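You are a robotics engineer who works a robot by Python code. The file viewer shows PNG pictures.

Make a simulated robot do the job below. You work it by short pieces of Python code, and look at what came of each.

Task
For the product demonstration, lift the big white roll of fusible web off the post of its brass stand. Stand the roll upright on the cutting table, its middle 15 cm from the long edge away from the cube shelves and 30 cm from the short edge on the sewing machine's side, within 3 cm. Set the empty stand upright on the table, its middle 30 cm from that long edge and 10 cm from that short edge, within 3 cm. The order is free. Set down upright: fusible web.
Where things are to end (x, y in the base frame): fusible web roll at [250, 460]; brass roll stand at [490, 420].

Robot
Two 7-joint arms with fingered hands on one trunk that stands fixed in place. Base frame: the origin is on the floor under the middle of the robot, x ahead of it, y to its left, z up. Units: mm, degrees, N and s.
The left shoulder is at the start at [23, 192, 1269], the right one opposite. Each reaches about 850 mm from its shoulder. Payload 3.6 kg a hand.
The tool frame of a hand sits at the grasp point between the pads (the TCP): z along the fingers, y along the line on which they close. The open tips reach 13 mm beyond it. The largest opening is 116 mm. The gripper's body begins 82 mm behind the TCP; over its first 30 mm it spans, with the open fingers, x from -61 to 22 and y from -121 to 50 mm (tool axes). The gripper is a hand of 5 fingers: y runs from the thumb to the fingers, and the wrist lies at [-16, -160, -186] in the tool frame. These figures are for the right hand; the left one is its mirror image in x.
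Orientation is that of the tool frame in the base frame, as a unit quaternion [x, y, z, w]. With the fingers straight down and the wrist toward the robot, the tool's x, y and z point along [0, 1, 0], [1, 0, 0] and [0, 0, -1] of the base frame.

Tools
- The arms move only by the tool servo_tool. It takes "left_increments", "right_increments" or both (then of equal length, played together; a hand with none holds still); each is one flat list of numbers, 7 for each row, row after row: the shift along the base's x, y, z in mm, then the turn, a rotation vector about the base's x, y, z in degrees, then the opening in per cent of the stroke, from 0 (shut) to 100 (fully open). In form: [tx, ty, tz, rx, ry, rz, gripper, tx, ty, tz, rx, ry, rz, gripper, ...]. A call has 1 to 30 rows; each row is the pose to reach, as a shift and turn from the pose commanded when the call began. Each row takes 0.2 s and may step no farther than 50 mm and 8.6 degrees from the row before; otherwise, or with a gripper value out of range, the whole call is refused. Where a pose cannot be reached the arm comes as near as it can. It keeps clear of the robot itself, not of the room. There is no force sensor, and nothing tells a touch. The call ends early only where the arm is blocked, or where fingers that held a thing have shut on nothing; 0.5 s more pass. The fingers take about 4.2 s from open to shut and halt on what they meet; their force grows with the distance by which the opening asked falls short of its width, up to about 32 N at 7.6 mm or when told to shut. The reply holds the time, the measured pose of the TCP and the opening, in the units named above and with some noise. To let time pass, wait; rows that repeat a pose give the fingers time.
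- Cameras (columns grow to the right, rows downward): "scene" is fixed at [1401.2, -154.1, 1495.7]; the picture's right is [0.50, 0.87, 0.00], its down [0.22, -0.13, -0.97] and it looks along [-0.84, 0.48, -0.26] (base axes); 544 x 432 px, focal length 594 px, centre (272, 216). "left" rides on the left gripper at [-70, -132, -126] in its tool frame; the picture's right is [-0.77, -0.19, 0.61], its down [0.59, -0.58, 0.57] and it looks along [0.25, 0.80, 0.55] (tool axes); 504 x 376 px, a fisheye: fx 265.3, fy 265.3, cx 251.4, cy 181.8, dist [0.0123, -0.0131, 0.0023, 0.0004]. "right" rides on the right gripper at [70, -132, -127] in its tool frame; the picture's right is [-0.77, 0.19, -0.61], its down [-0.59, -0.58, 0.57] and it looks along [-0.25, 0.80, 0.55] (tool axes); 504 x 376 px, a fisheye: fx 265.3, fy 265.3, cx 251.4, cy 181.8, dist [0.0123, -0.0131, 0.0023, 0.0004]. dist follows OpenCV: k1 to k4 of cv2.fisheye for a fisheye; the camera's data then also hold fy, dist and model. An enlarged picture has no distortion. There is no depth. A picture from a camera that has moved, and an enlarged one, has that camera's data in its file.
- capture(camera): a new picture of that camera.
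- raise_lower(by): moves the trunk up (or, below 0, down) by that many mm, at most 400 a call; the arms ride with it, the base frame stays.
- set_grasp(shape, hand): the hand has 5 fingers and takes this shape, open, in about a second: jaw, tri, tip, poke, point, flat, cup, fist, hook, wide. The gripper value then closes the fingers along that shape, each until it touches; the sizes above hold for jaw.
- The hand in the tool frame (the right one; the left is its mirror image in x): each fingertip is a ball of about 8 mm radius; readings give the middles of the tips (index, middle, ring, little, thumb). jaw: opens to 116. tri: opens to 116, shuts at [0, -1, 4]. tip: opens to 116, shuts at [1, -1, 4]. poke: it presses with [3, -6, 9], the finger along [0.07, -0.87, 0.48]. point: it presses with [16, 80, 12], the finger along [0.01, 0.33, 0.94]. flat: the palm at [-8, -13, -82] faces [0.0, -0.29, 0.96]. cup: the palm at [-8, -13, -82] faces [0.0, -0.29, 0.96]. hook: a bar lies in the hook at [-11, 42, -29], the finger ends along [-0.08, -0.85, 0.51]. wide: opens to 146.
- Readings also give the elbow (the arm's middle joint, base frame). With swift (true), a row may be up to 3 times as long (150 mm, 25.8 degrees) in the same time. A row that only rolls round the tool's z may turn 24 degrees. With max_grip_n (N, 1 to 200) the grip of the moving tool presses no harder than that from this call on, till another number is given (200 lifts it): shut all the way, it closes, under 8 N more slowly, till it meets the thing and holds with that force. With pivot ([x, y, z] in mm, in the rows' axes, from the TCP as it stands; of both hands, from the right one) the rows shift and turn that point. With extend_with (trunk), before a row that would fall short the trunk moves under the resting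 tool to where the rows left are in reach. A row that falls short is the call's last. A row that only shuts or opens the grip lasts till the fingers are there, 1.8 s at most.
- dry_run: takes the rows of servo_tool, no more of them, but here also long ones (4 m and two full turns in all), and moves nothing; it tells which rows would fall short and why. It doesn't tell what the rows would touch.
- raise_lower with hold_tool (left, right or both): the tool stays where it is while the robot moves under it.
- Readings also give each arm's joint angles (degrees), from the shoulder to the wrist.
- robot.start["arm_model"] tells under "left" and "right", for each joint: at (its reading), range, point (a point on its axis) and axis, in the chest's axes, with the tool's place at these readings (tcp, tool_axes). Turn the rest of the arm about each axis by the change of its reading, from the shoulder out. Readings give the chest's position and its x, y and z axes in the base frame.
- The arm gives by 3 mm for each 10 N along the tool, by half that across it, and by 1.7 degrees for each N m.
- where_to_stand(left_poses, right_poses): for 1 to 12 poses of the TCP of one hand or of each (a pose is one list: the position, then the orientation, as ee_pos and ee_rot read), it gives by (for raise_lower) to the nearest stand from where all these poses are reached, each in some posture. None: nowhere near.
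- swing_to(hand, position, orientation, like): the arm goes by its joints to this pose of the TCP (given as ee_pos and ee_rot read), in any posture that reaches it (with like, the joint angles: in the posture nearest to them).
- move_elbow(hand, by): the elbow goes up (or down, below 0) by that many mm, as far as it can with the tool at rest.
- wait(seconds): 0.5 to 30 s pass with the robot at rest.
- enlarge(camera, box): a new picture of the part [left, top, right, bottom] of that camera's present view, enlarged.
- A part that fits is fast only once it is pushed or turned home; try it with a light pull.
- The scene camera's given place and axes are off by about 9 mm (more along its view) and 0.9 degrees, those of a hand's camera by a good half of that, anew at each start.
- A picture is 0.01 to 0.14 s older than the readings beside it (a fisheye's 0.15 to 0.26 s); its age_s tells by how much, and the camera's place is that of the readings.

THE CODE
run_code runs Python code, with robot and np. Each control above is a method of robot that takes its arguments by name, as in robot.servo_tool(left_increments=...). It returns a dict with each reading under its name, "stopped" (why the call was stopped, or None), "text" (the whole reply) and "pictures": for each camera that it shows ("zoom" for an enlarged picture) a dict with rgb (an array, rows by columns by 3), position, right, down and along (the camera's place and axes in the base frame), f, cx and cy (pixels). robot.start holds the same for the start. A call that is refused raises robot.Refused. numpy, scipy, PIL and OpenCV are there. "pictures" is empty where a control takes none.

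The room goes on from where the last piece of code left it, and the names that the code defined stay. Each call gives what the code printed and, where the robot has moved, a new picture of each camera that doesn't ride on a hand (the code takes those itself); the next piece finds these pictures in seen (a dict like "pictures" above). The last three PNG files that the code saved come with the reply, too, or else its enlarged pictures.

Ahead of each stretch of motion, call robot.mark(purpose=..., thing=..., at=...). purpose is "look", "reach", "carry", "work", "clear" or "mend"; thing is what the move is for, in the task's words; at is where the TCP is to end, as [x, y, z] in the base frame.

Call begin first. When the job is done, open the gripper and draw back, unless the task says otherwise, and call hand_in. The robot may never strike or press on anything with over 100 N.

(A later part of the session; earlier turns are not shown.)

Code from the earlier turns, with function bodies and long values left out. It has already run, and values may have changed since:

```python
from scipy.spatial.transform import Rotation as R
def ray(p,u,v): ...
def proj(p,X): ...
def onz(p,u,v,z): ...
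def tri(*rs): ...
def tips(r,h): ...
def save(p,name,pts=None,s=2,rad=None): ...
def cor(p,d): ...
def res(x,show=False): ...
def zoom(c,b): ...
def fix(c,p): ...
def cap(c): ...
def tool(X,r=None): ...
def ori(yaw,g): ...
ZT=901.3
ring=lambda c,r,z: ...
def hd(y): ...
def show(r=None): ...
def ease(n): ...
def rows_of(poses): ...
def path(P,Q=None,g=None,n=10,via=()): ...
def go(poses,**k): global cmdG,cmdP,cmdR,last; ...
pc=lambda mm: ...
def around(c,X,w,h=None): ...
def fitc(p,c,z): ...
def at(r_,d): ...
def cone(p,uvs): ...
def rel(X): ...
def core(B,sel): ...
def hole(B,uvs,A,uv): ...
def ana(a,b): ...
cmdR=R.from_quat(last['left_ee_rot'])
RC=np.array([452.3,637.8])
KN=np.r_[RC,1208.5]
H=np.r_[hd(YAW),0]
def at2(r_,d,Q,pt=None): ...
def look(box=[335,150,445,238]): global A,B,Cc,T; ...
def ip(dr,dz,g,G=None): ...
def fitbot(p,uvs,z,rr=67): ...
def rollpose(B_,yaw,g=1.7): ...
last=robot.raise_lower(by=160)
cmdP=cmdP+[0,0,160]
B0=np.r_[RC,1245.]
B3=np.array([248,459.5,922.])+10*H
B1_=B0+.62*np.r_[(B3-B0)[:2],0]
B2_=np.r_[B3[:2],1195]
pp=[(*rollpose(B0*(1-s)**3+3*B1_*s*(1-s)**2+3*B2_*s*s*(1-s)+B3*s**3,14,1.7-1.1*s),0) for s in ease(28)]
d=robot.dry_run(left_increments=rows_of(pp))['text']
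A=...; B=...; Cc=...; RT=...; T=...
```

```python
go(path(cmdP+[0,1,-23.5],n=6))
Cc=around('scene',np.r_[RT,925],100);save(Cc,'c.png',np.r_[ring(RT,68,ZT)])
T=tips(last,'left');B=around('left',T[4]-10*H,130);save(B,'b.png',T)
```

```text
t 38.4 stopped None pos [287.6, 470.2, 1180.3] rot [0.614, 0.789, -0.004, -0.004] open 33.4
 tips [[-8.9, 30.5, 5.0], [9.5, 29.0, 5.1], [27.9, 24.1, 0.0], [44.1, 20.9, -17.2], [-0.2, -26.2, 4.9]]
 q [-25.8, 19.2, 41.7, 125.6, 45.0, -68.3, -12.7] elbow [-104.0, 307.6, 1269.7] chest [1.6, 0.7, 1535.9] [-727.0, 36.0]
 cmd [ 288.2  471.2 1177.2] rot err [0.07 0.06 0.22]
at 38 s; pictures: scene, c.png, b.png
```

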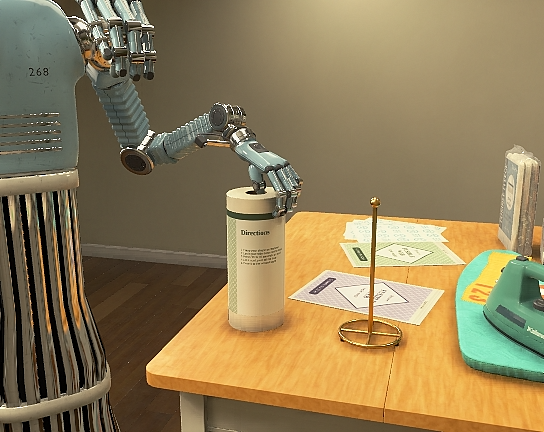

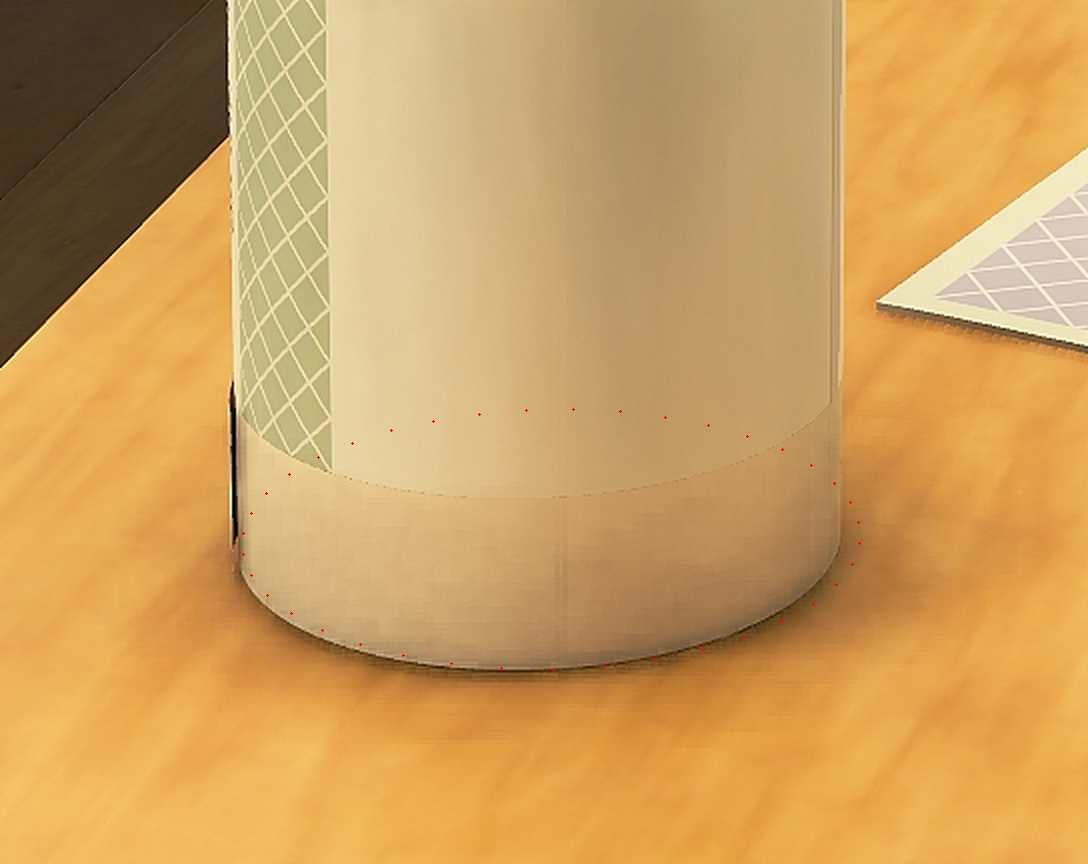

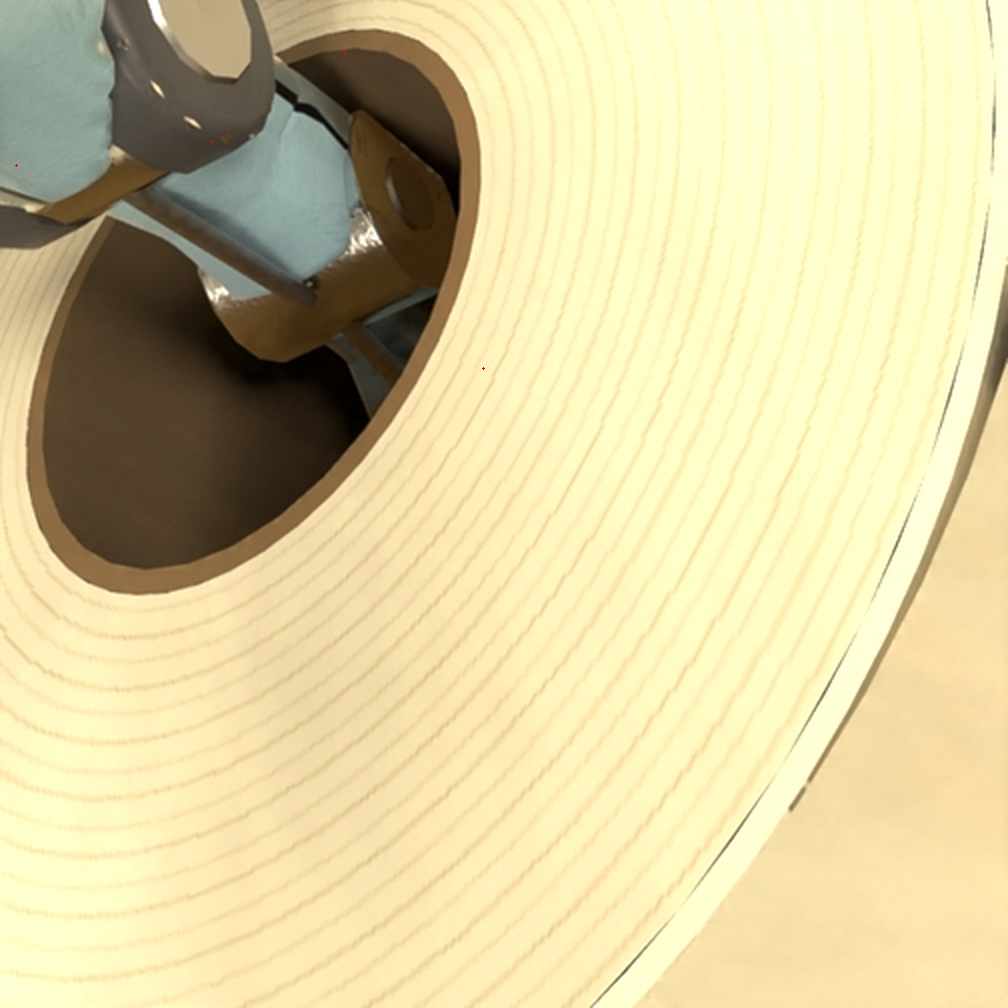

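```python
robot.mark(purpose='clear',thing='fusible web roll',at=[float(v) for v in cmdP+[0,0,62]])
go([(cmdP,cmdR,pc(67))]+[(p,q,pc(67)) for p,q,g in path(cmdP+[0,0,62]+2*H,n=6)])
A=around('scene',np.r_[RT,1080],260);save(A,'a.png',np.r_[ring(RT,68,1209),ring(RT,68,ZT)])
if not last['stopped']:
    Q=ori(14,0);GK=np.array([451.5,636.5,1207.])+1.2*H
    robot.mark(purpose='reach',thing='brass roll stand',at=[float(v) for v in GK])
    pp=path(GK+[0,0,24],Q,pc(60),n=13,via=[cmdP+[30,25,30],GK+[0,0,85]])
    d=robot.dry_run(left_increments=rows_of(pp))['text'];print(d)
```

```text
t 41.5 stopped None pos [290.2, 471.6, 1239.9] rot [0.614, 0.789, -0.004, -0.004] open 67.7
 tips [[-9.1, 40.7, 4.8], [9.8, 41.6, 5.1], [27.7, 41.6, -0.3], [44.5, 45.9, -15.6], [-0.2, -42.2, 4.9]]
 q [-24.4, 26.0, 46.2, 131.0, 48.7, -76.8, -5.1] elbow [-94.7, 342.1, 1281.8] chest [0.9, 1.5, 1536.1] [-727.0, 36.0]
 cmd [ 290.2  471.7 1239.2] rot err [0.07 0.06 0.22]
every row is in reach
left fingertips at the last pose, as now bent (base frame): [[494.0, 638.0, 1227.0], [490.0, 656.0, 1227.0], [486.0, 674.0, 1232.0], [485.0, 690.0, 1248.0], [411.0, 626.0, 1227.0]]
at 42 s; pictures: scene, a.png
```

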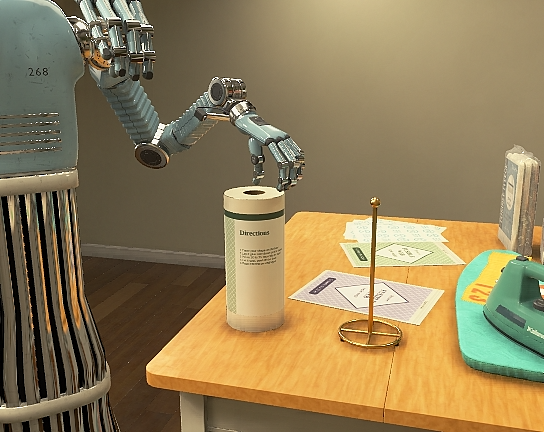

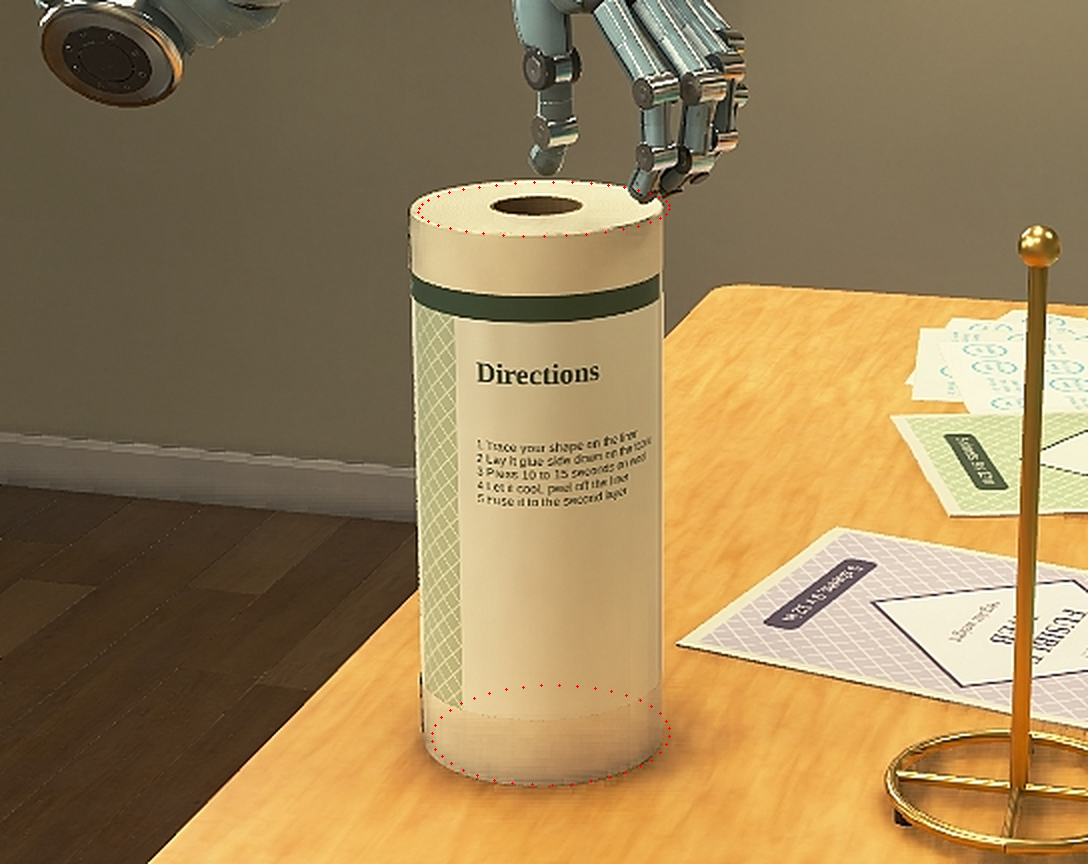

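```python
go(path(GK+[0,0,24],Q,pc(40),n=13,via=[cmdP+[30,25,30],GK+[0,0,85]]))
T=tips(last,'left')
A=around('scene',KN+[0,0,20],70);save(A,'a.png',np.r_[T,[KN]],rad=8)
B=around('left',KN+[0,0,12],90);save(B,'b.png',np.r_[T,[KN]],rad=8)
```

```text
t 44.4 stopped None pos [452.4, 636.8, 1231.9] rot [0.616, 0.788, 0.001, -0.002] open 41.1
 tips [[-8.4, 27.4, 5.4], [11.3, 27.3, 3.6], [28.1, 29.3, 0.3], [44.7, 31.9, -16.0], [0.3, -28.9, 4.7]]
 q [6.7, 48.4, 36.1, 74.4, 52.3, -64.5, -22.8] elbow [76.3, 436.8, 1347.6] chest [1.1, 1.7, 1536.1] [-727.0, 36.0]
 cmd [ 452.7  636.8 1231. ] rot err [ 0.23  0.11 -0.03]
at 44 s; pictures: scene, a.png, b.png
```

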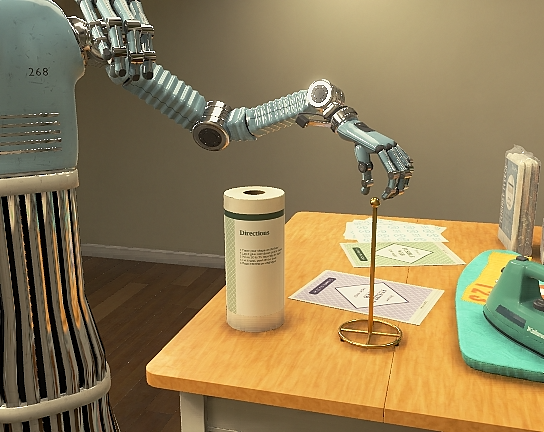

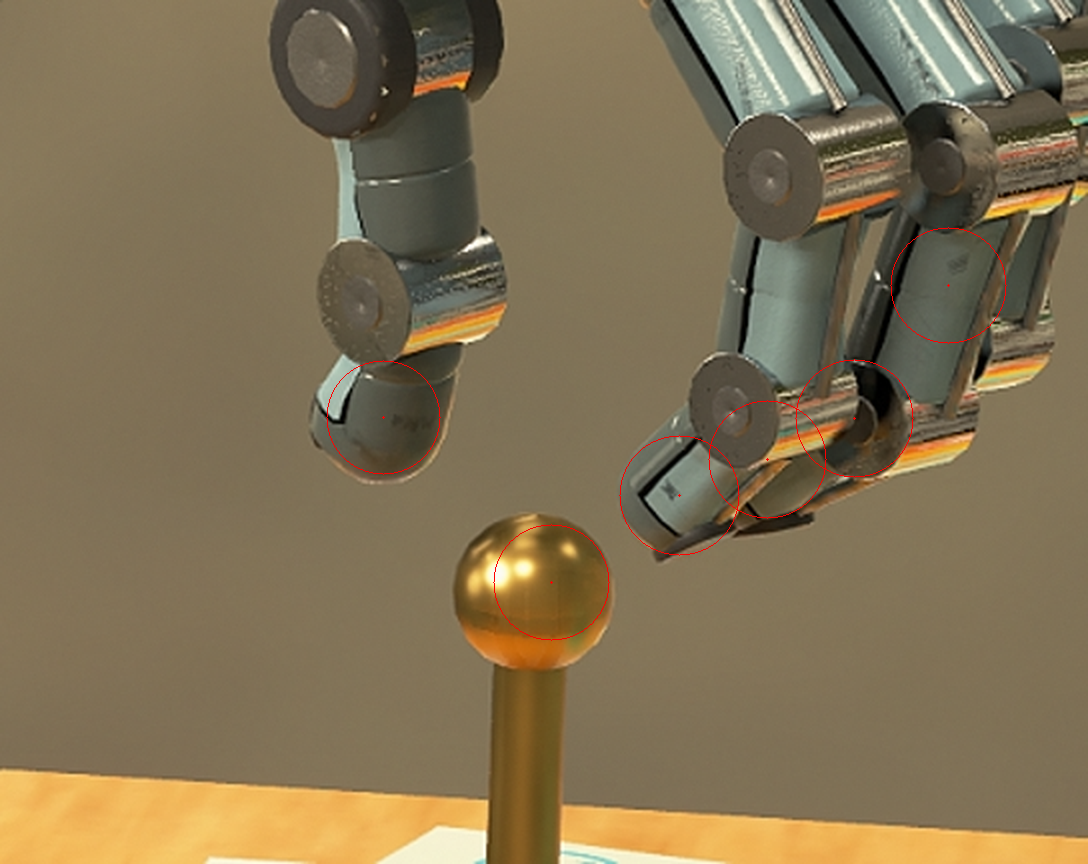

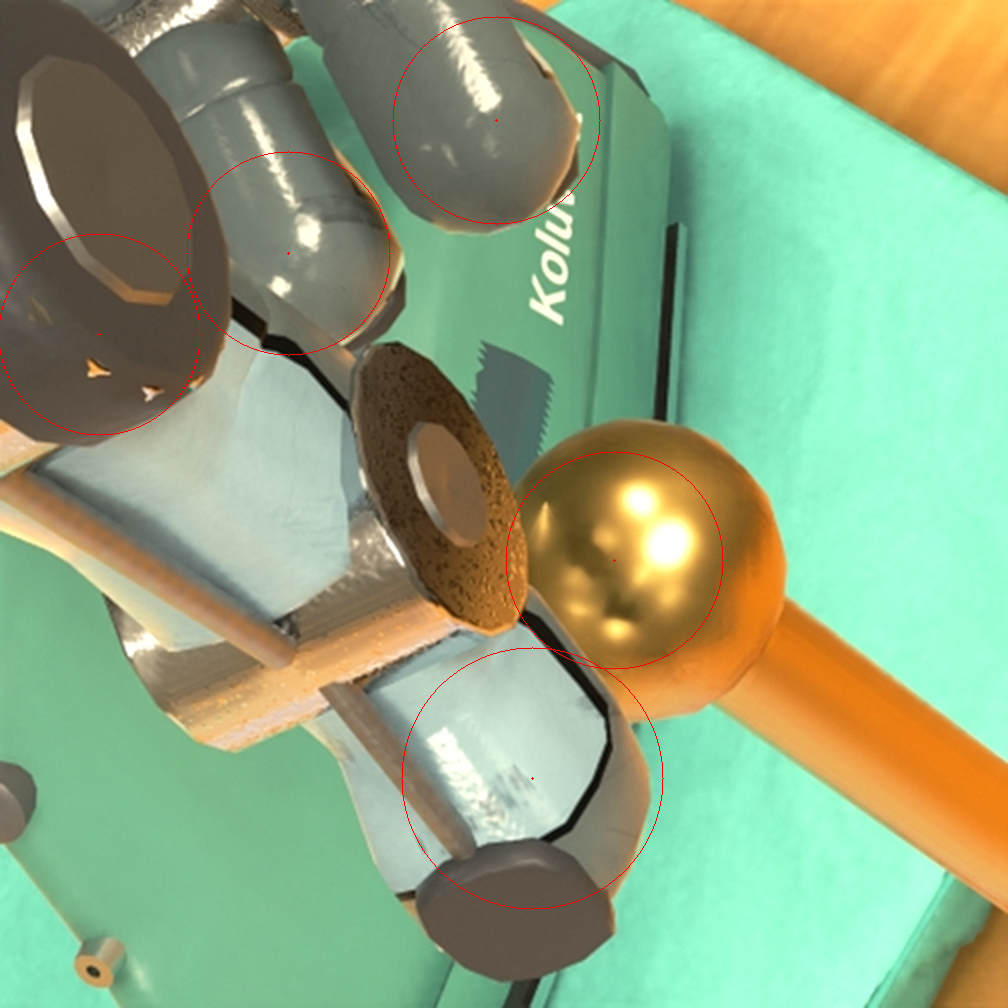

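```python
Xk,e=tri(ray(B,641/2,570/2),ray(A,534/2,592/2));Tt,_=tri(ray(B,515/2,782/2),ray(A,386/2,421/2));Ti,_=tri(ray(B,477/2,127/2),ray(A,679/2,494/2))
bias=((Tt-T[4])+(Ti-T[0]))/2;print(Xk,e,bias)
k=tool(Xk-bias);print('knob in tool',k)
mv=cmdR.apply(k-np.array([0.7,-1.8,0.3]));print(mv)
assert np.hypot(*mv[:2])<8 and -30<mv[2]<-18
P=cmdP+mv
go(path(P,n=5,via=[P+[0,0,14]])+[(P,cmdR,0)]*2,max_grip_n=22)
T=tips(last,'left')
A=around('scene',KN+[0,0,10],70);save(A,'a.png')
B=around('left',KN,90);save(B,'b.png')
Cc=zoom('scene',[270,150,500,370]);save(Cc,'c.png',[[*Xk[:2],z] for z in range(910,1200,15)])
```

```text
[ 451.23663723  635.97413214 1207.28037575] [np.float64(0.2629784692073791), np.float64(0.26297846920761675)] [-0.32795831  0.96936708 -0.0121273 ]
knob in tool [-1.64830968 -1.22221399 24.60160449]
[  1.12873082  -2.13877576 -24.30160449]
t 48.7 stopped None pos [452.9, 635.5, 1207.1] rot [0.616, 0.788, 0.002, -0.001] open 6.2
 tips [[-9.3, 5.1, 4.4], [9.9, 7.2, 5.8], [28.0, 2.1, 0.1], [42.8, 5.3, -16.4], [-0.2, -11.8, 2.3]]
 q [6.2, 46.4, 35.4, 73.0, 52.0, -61.5, -24.6] elbow [72.9, 427.8, 1338.2] chest [1.3, 2.0, 1536.1] [-727.0, 36.0]
 cmd [ 453.8  634.7 1206.7] rot err [ 0.25 -0.05 -0.03]
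at 49 s; pictures: scene, a.png, b.png, c.png
```

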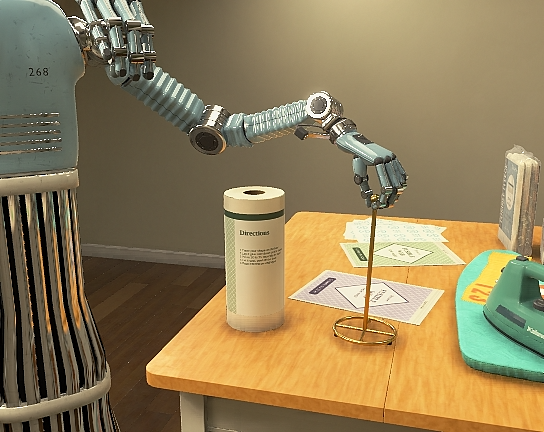

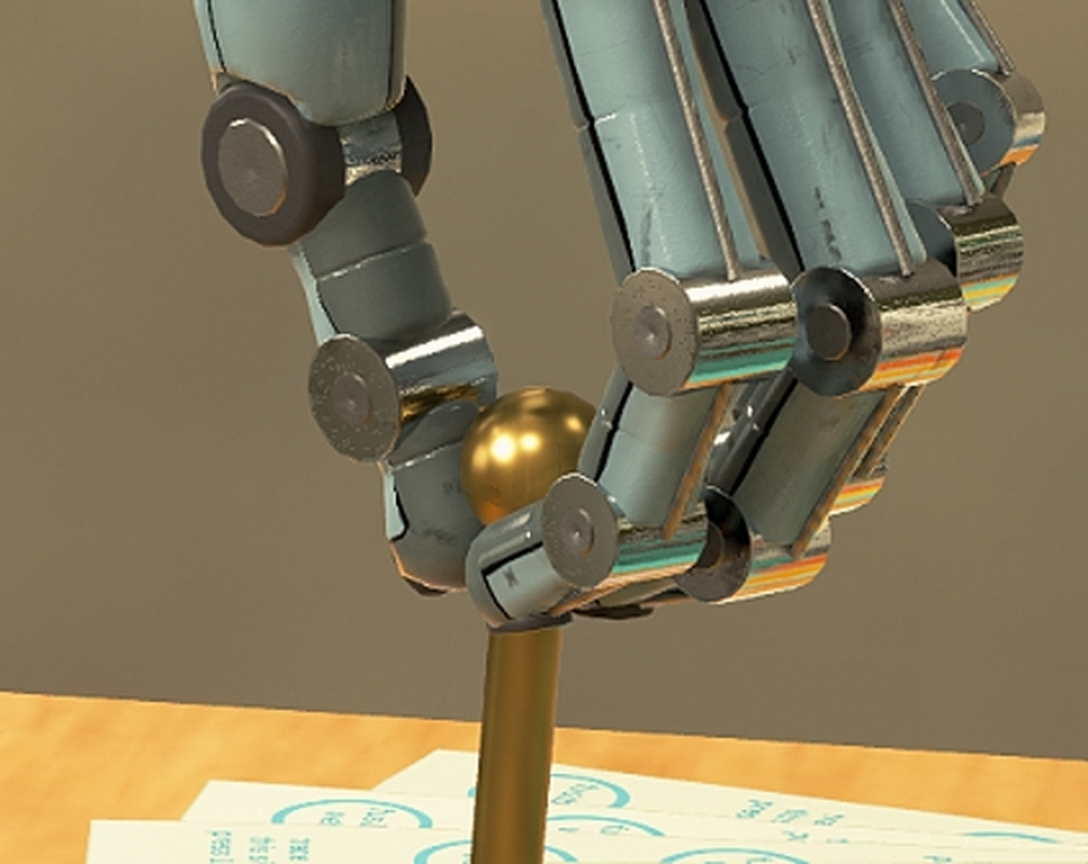

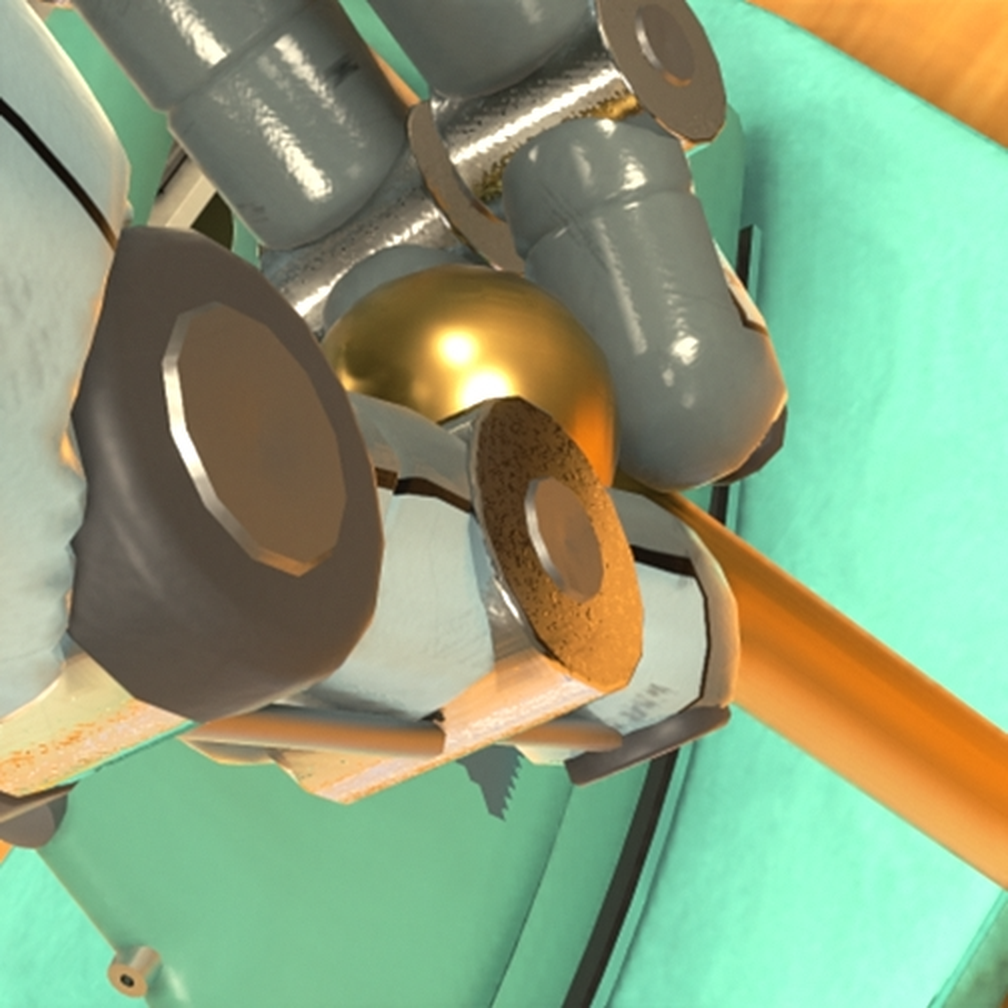

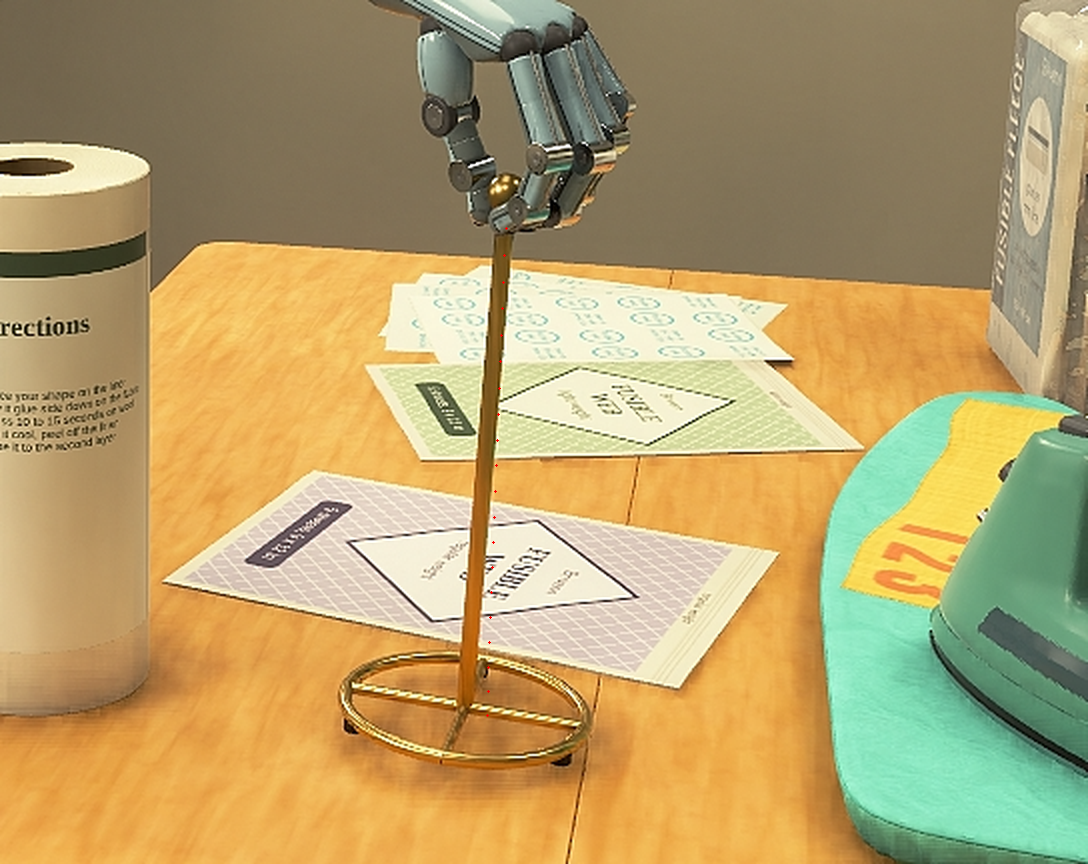

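```python
Xk2,e=tri(ray(B,467/2,420/2),ray(A,541/2,465/2));print('knob',Xk2,e)
Ah=around('scene',[442,630,930],90);save(Ah,'a.png')
Bh=around('left',[442,630,930],110);save(Bh,'b.png')
```

```text
knob [ 452.86882358  635.83367444 1215.02207593] [np.float64(0.7407231326168047), np.float64(0.7407231326167857)]
at 49 s; pictures: a.png, b.png
```

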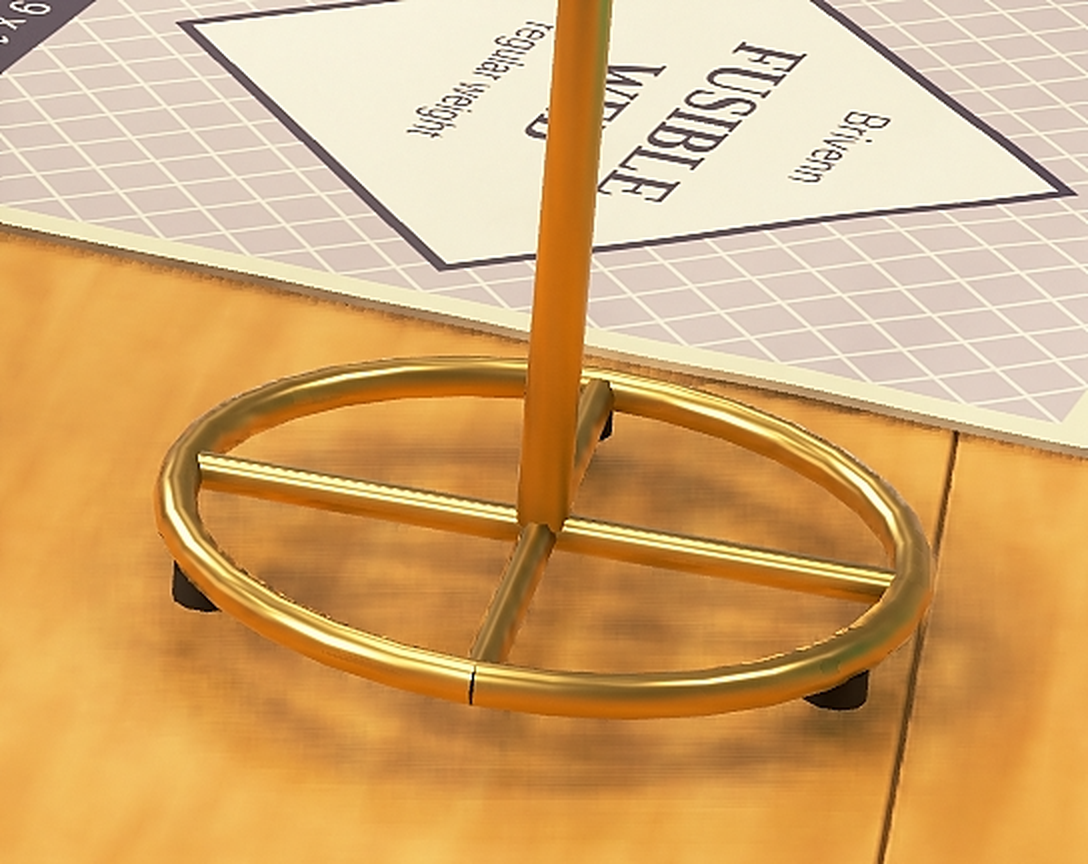

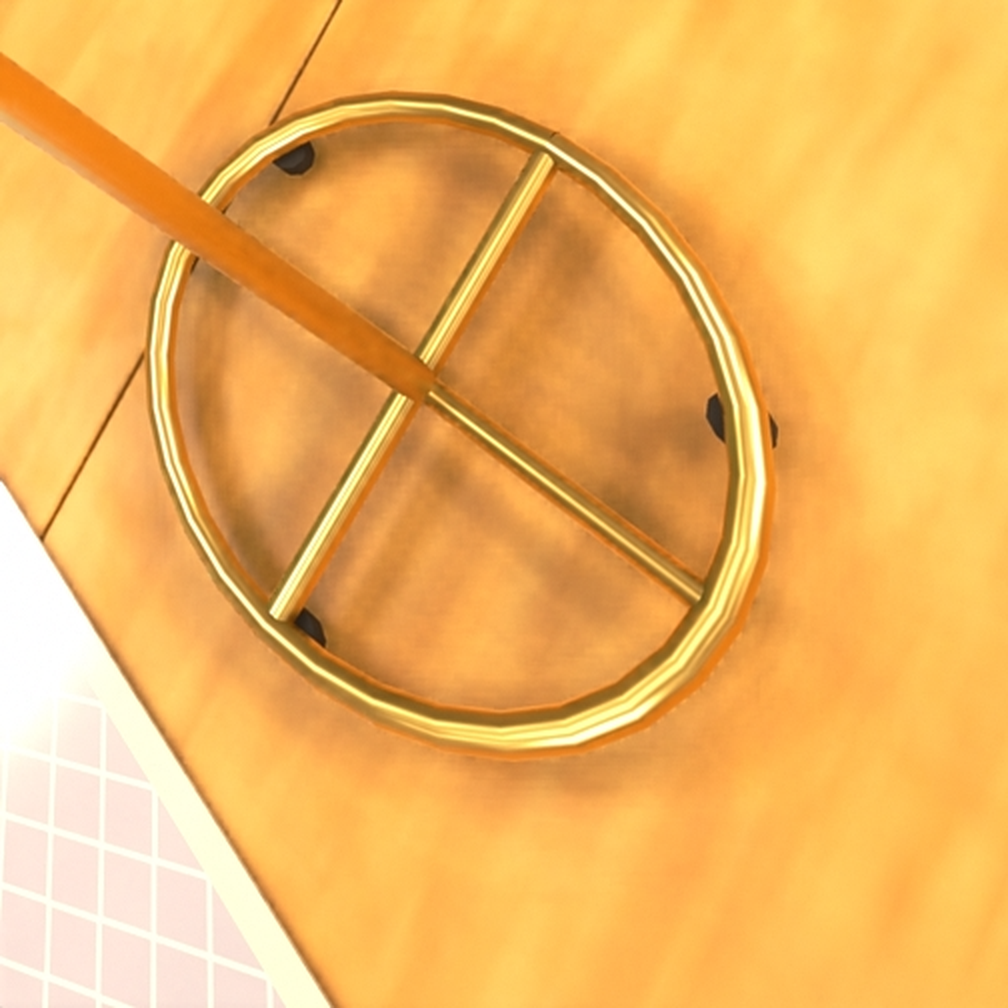

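```python
Xb,e=tri(ray(Bh,417/2,381/2),ray(Ah,543/2,526/2));print('hub',Xb,e)
ax=Xk2-Xb;Ls=np.linalg.norm(ax);ax/=Ls;rv=np.cross(ax,[0,0,1]);print(Ls,np.degrees(rv))
assert np.degrees(np.linalg.norm(rv))<6
kc=cmdR.inv().apply(Xk2-cmdP);Q=R.from_rotvec(rv)*cmdR
ST=np.array([491.5,421.3]);P=np.r_[ST,Xk[2]+14]-Q.apply(kc)
robot.mark(purpose='carry',thing='brass roll stand',at=[float(v) for v in P-[0,0,15]])
pp=path(P,Q,n=16,via=[cmdP+[0,0,40],P+[0,0,35]])
d=robot.dry_run(left_increments=rows_of(pp))['text'];print(d)
if d.startswith('every'):
    go(pp)
    Ah=around('scene',np.r_[ST,925],100);save(Ah,'a.png',np.r_[ring(ST,67.7,925),[np.r_[ST,925]]])
    Bh=around('left',np.r_[ST,925],110);save(Bh,'b.png',np.r_[ring(ST,67.7,925),[np.r_[ST,925]]])
    A=around('scene',np.r_[ST,1225],80);save(A,'c.png',[np.r_[ST,Xk[2]+14]],rad=11)
```

```text
hub [445.79827603 626.35646441 916.08371442] [np.float64(1.4185311251824855), np.float64(1.4185311251825157)]
299.17211456594123 [ 1.81502256 -1.35411194  0.        ]
every row is in reach
left fingertips at the last pose, as now bent (base frame): [[499.0, 413.0, 1210.0], [497.0, 432.0, 1210.0], [487.0, 448.0, 1215.0], [486.0, 462.0, 1231.0], [481.0, 417.0, 1212.0]]
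t 53.0 stopped None pos [492.7, 419.0, 1215.3] rot [0.614, 0.789, 0.02, -0.003] open 8.9
 tips [[-7.7, 5.1, 5.0], [9.5, 5.3, 3.4], [28.0, 2.1, 0.1], [44.0, 4.0, -16.0], [-0.2, -10.9, 1.6]]
 q [4.5, 28.5, 19.3, 110.7, 21.9, -72.4, 6.8] elbow [75.4, 348.4, 1267.9] chest [0.1, 0.4, 1535.8] [-727.0, 36.0]
 cmd [ 492.6  420.4 1212.9] rot err [0.2  0.21 0.23]
at 53 s; pictures: scene, a.png, b.png, c.png
```

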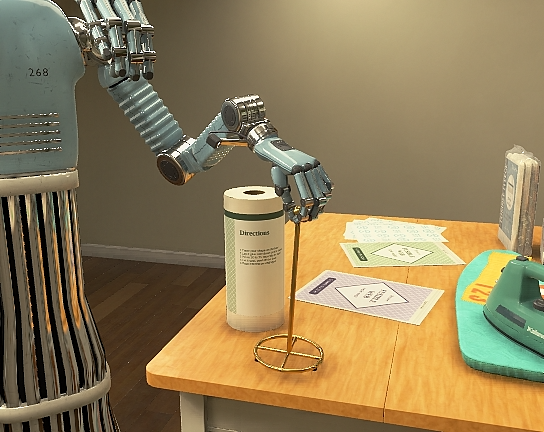

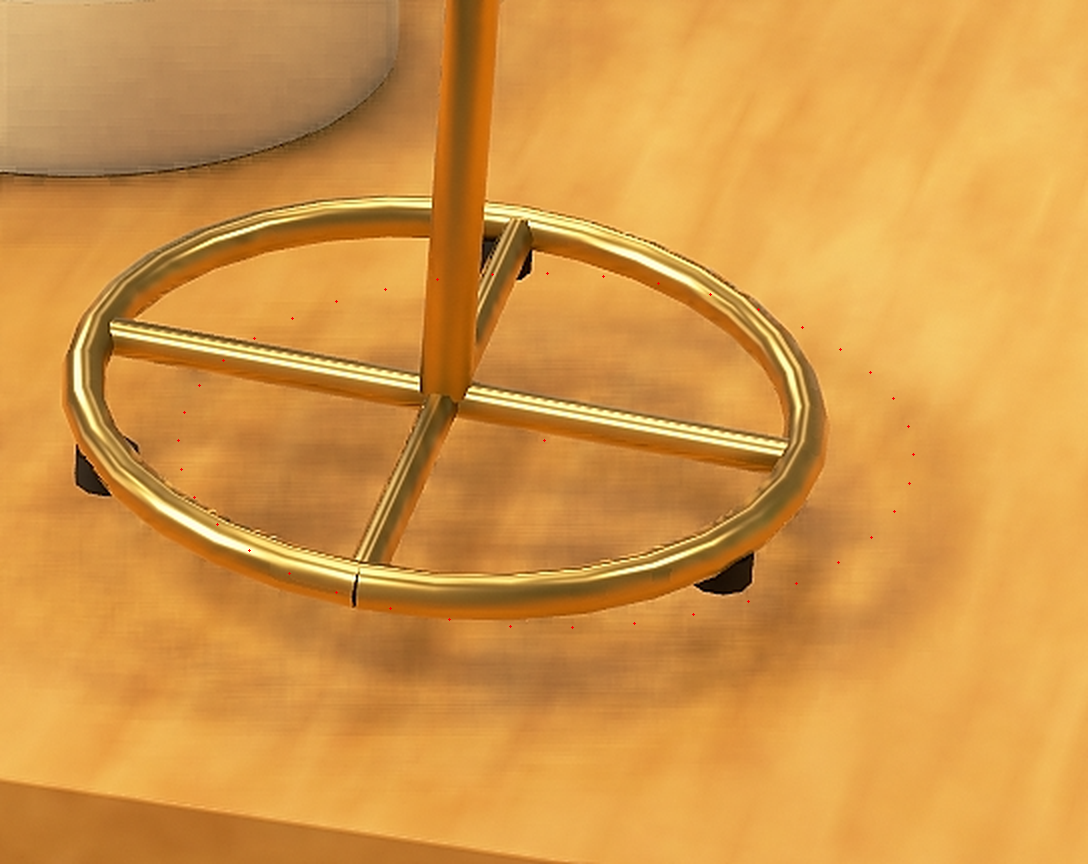

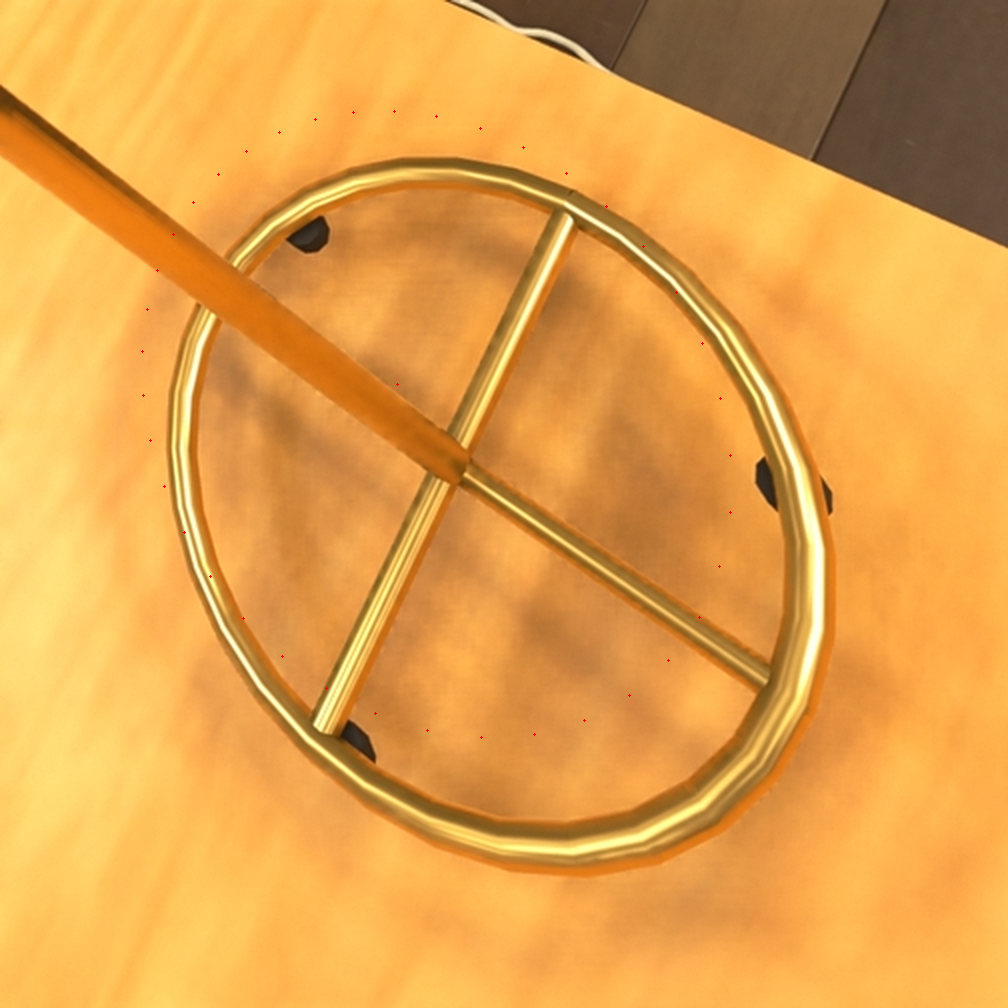

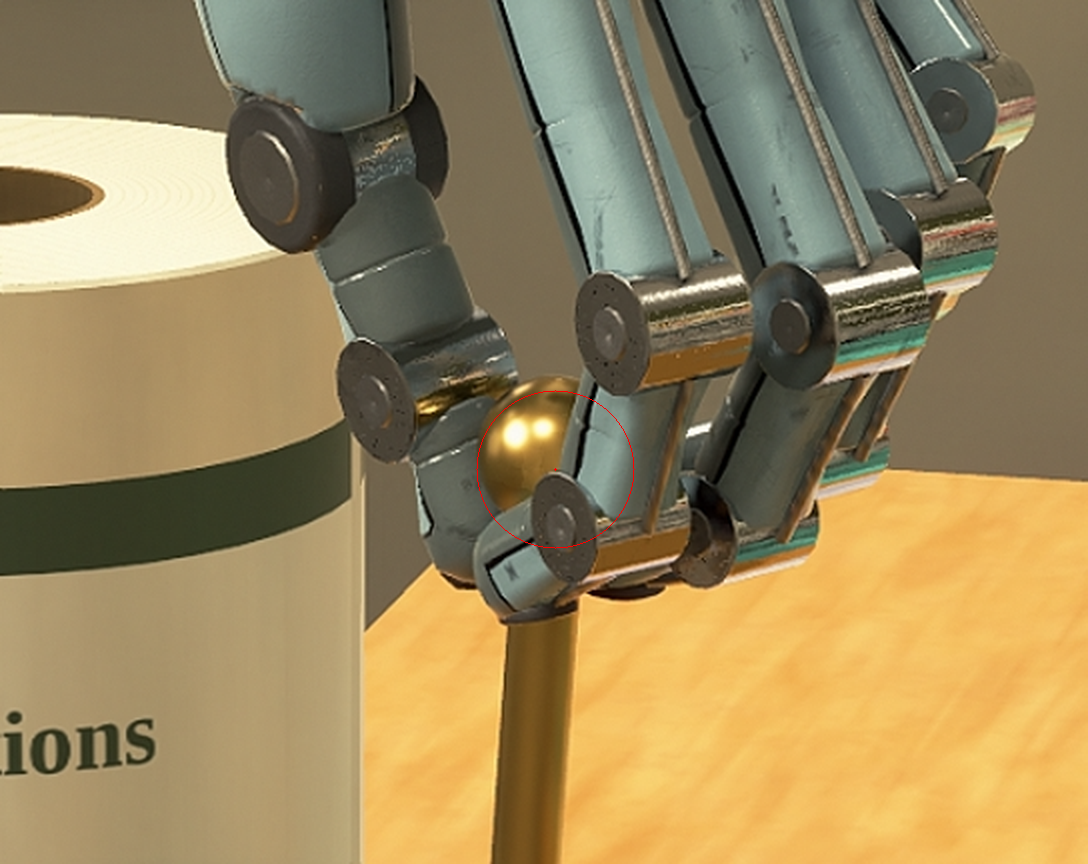

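```python
Xb,e=tri(ray(Bh,450/2,466/2),ray(Ah,444/2,396/2));print('hub',Xb,e)
Xk3=np.r_[ST,Xk[2]+16];ax=Xk3-Xb;ax/=np.linalg.norm(ax);rv=np.cross(ax,[0,0,1]);print(np.degrees(rv))
assert np.degrees(np.linalg.norm(rv))<7
K0=cmdP+cmdR.apply(kc);Q=R.from_rotvec(rv)*cmdR
go(path(K0+np.r_[.2*(ST-Xb[:2]),-9]-Q.apply(kc),Q,n=6))
Ah=around('scene',np.r_[ST,925],100);save(Ah,'a.png',np.r_[ring(ST,67.7,916),[np.r_[ST,916]]])
Bh=around('left',np.r_[ST,925],110);save(Bh,'b.png',np.r_[ring(ST,67.7,916),[np.r_[ST,916]]])
A=around('scene',np.r_[ST,1225],80);save(A,'c.png',[np.r_[ST,Xk[2]+7]],rad=11)
```

```text
hub [471.75504876 413.07995891 927.72719555] [np.float64(1.4569138330771692), np.float64(1.4569138330774094)]
[ 1.58937663 -3.81776243  0.        ]
t 54.7 stopped None pos [496.1, 421.8, 1205.4] rot [0.614, 0.788, 0.049, 0.018] open 5.7
 tips [[-9.0, 3.3, 2.6], [9.8, 5.0, 2.9], [28.0, 2.1, 0.1], [44.0, 4.0, -16.0], [0.1, -12.2, 2.2]]
 q [2.0, 26.4, 19.2, 110.2, 20.3, -65.1, 5.6] elbow [58.9, 340.2, 1262.4] chest [-0.0, 0.4, 1535.8] [-727.0, 36.0]
 cmd [ 497.1  422.3 1204. ] rot err [-0.25  0.09  0.1 ]
at 55 s; pictures: scene, a.png, b.png, c.png
```

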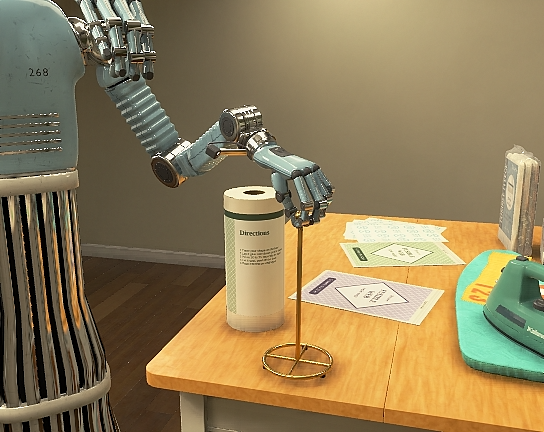

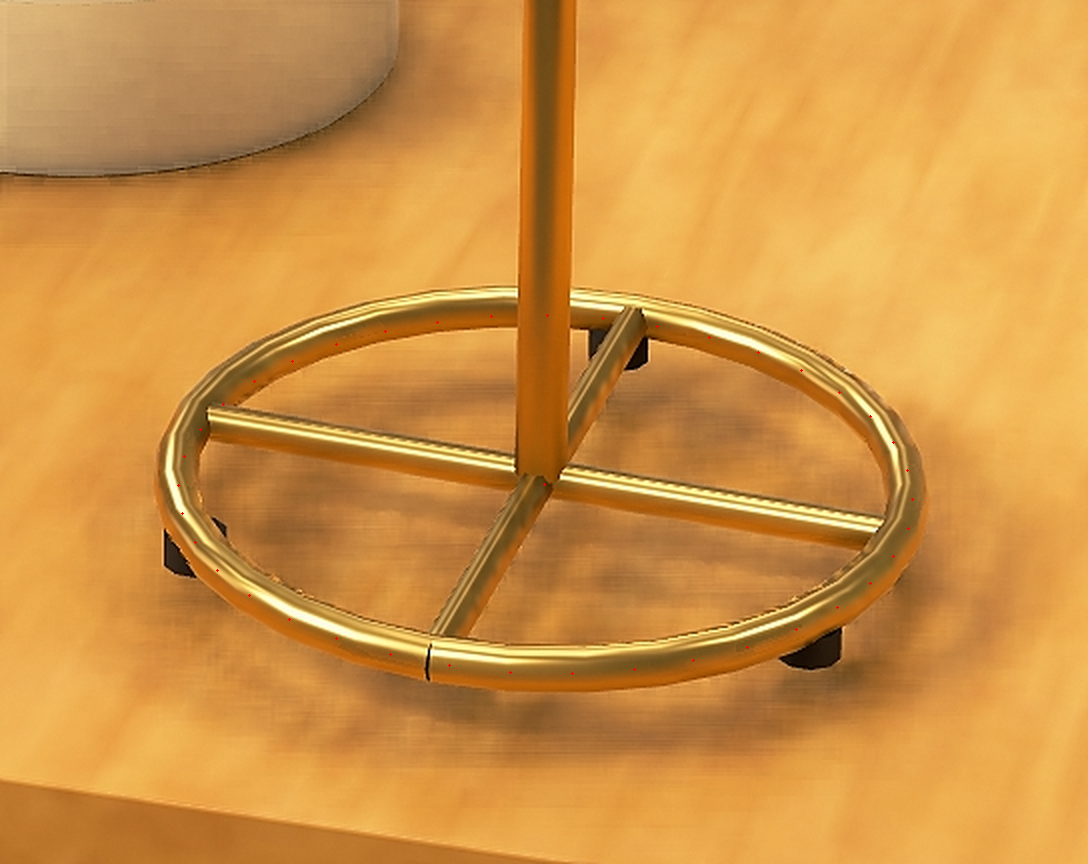

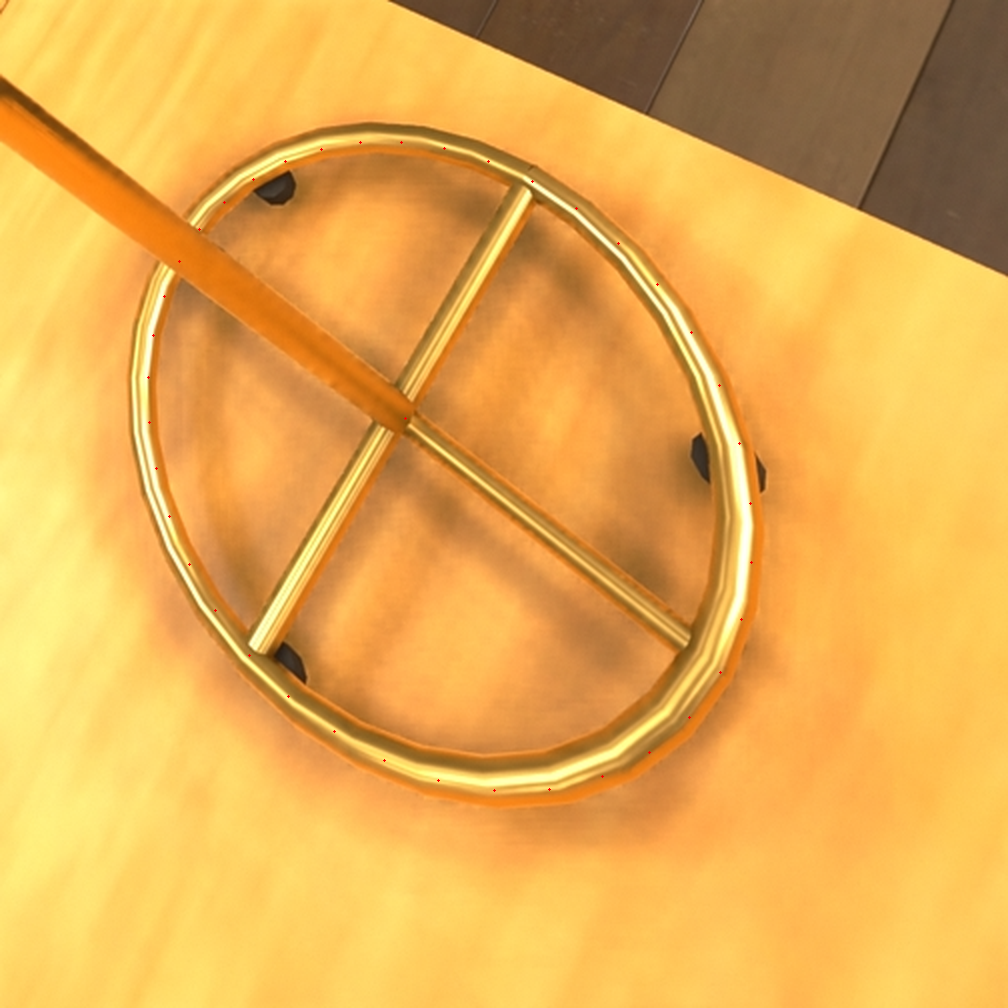

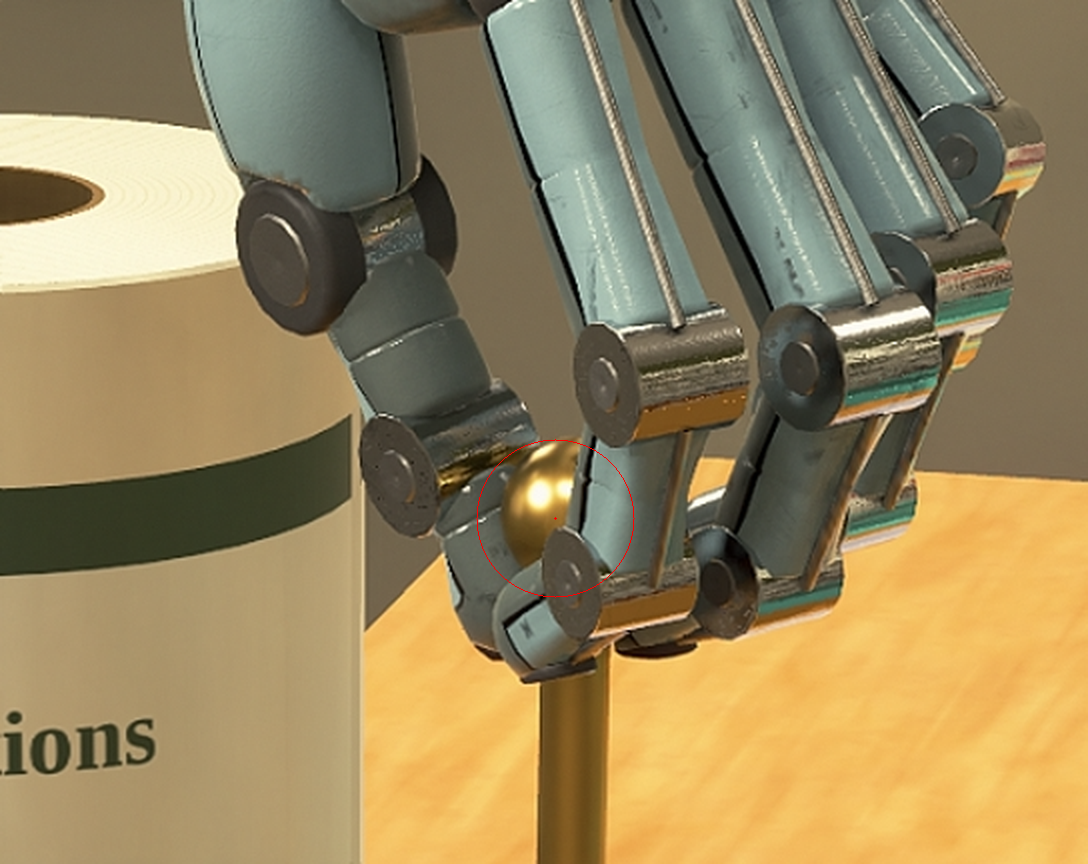

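```python
go(path(cmdP+[-2.5,-1,-9.5],n=5,via=[cmdP+[0,0,-8]]))
Ah=around('scene',np.r_[ST,925],100);save(Ah,'a.png',np.r_[ring(ST,67.7,909),[np.r_[ST,909]]])
A=around('scene',np.r_[ST,1225],80);save(A,'c.png',[np.r_[ST,Xk[2]]],rad=11)
```

```text
t 55.7 stopped None pos [494.0, 420.6, 1198.3] rot [0.612, 0.789, 0.051, 0.018] open 5.8
 tips [[-9.0, 3.3, 2.6], [9.8, 5.0, 2.9], [28.0, 2.1, 0.1], [44.0, 4.0, -16.0], [0.1, -12.2, 2.2]]
 q [1.2, 25.8, 18.9, 110.0, 19.9, -63.7, 5.5] elbow [57.3, 338.9, 1258.8] chest [0.1, -0.5, 1536.5] [-727.0, 36.0]
 cmd [ 494.6  421.3 1194.5] rot err [-0.08 -0.06  0.35]
at 56 s; pictures: scene, a.png, c.png
```

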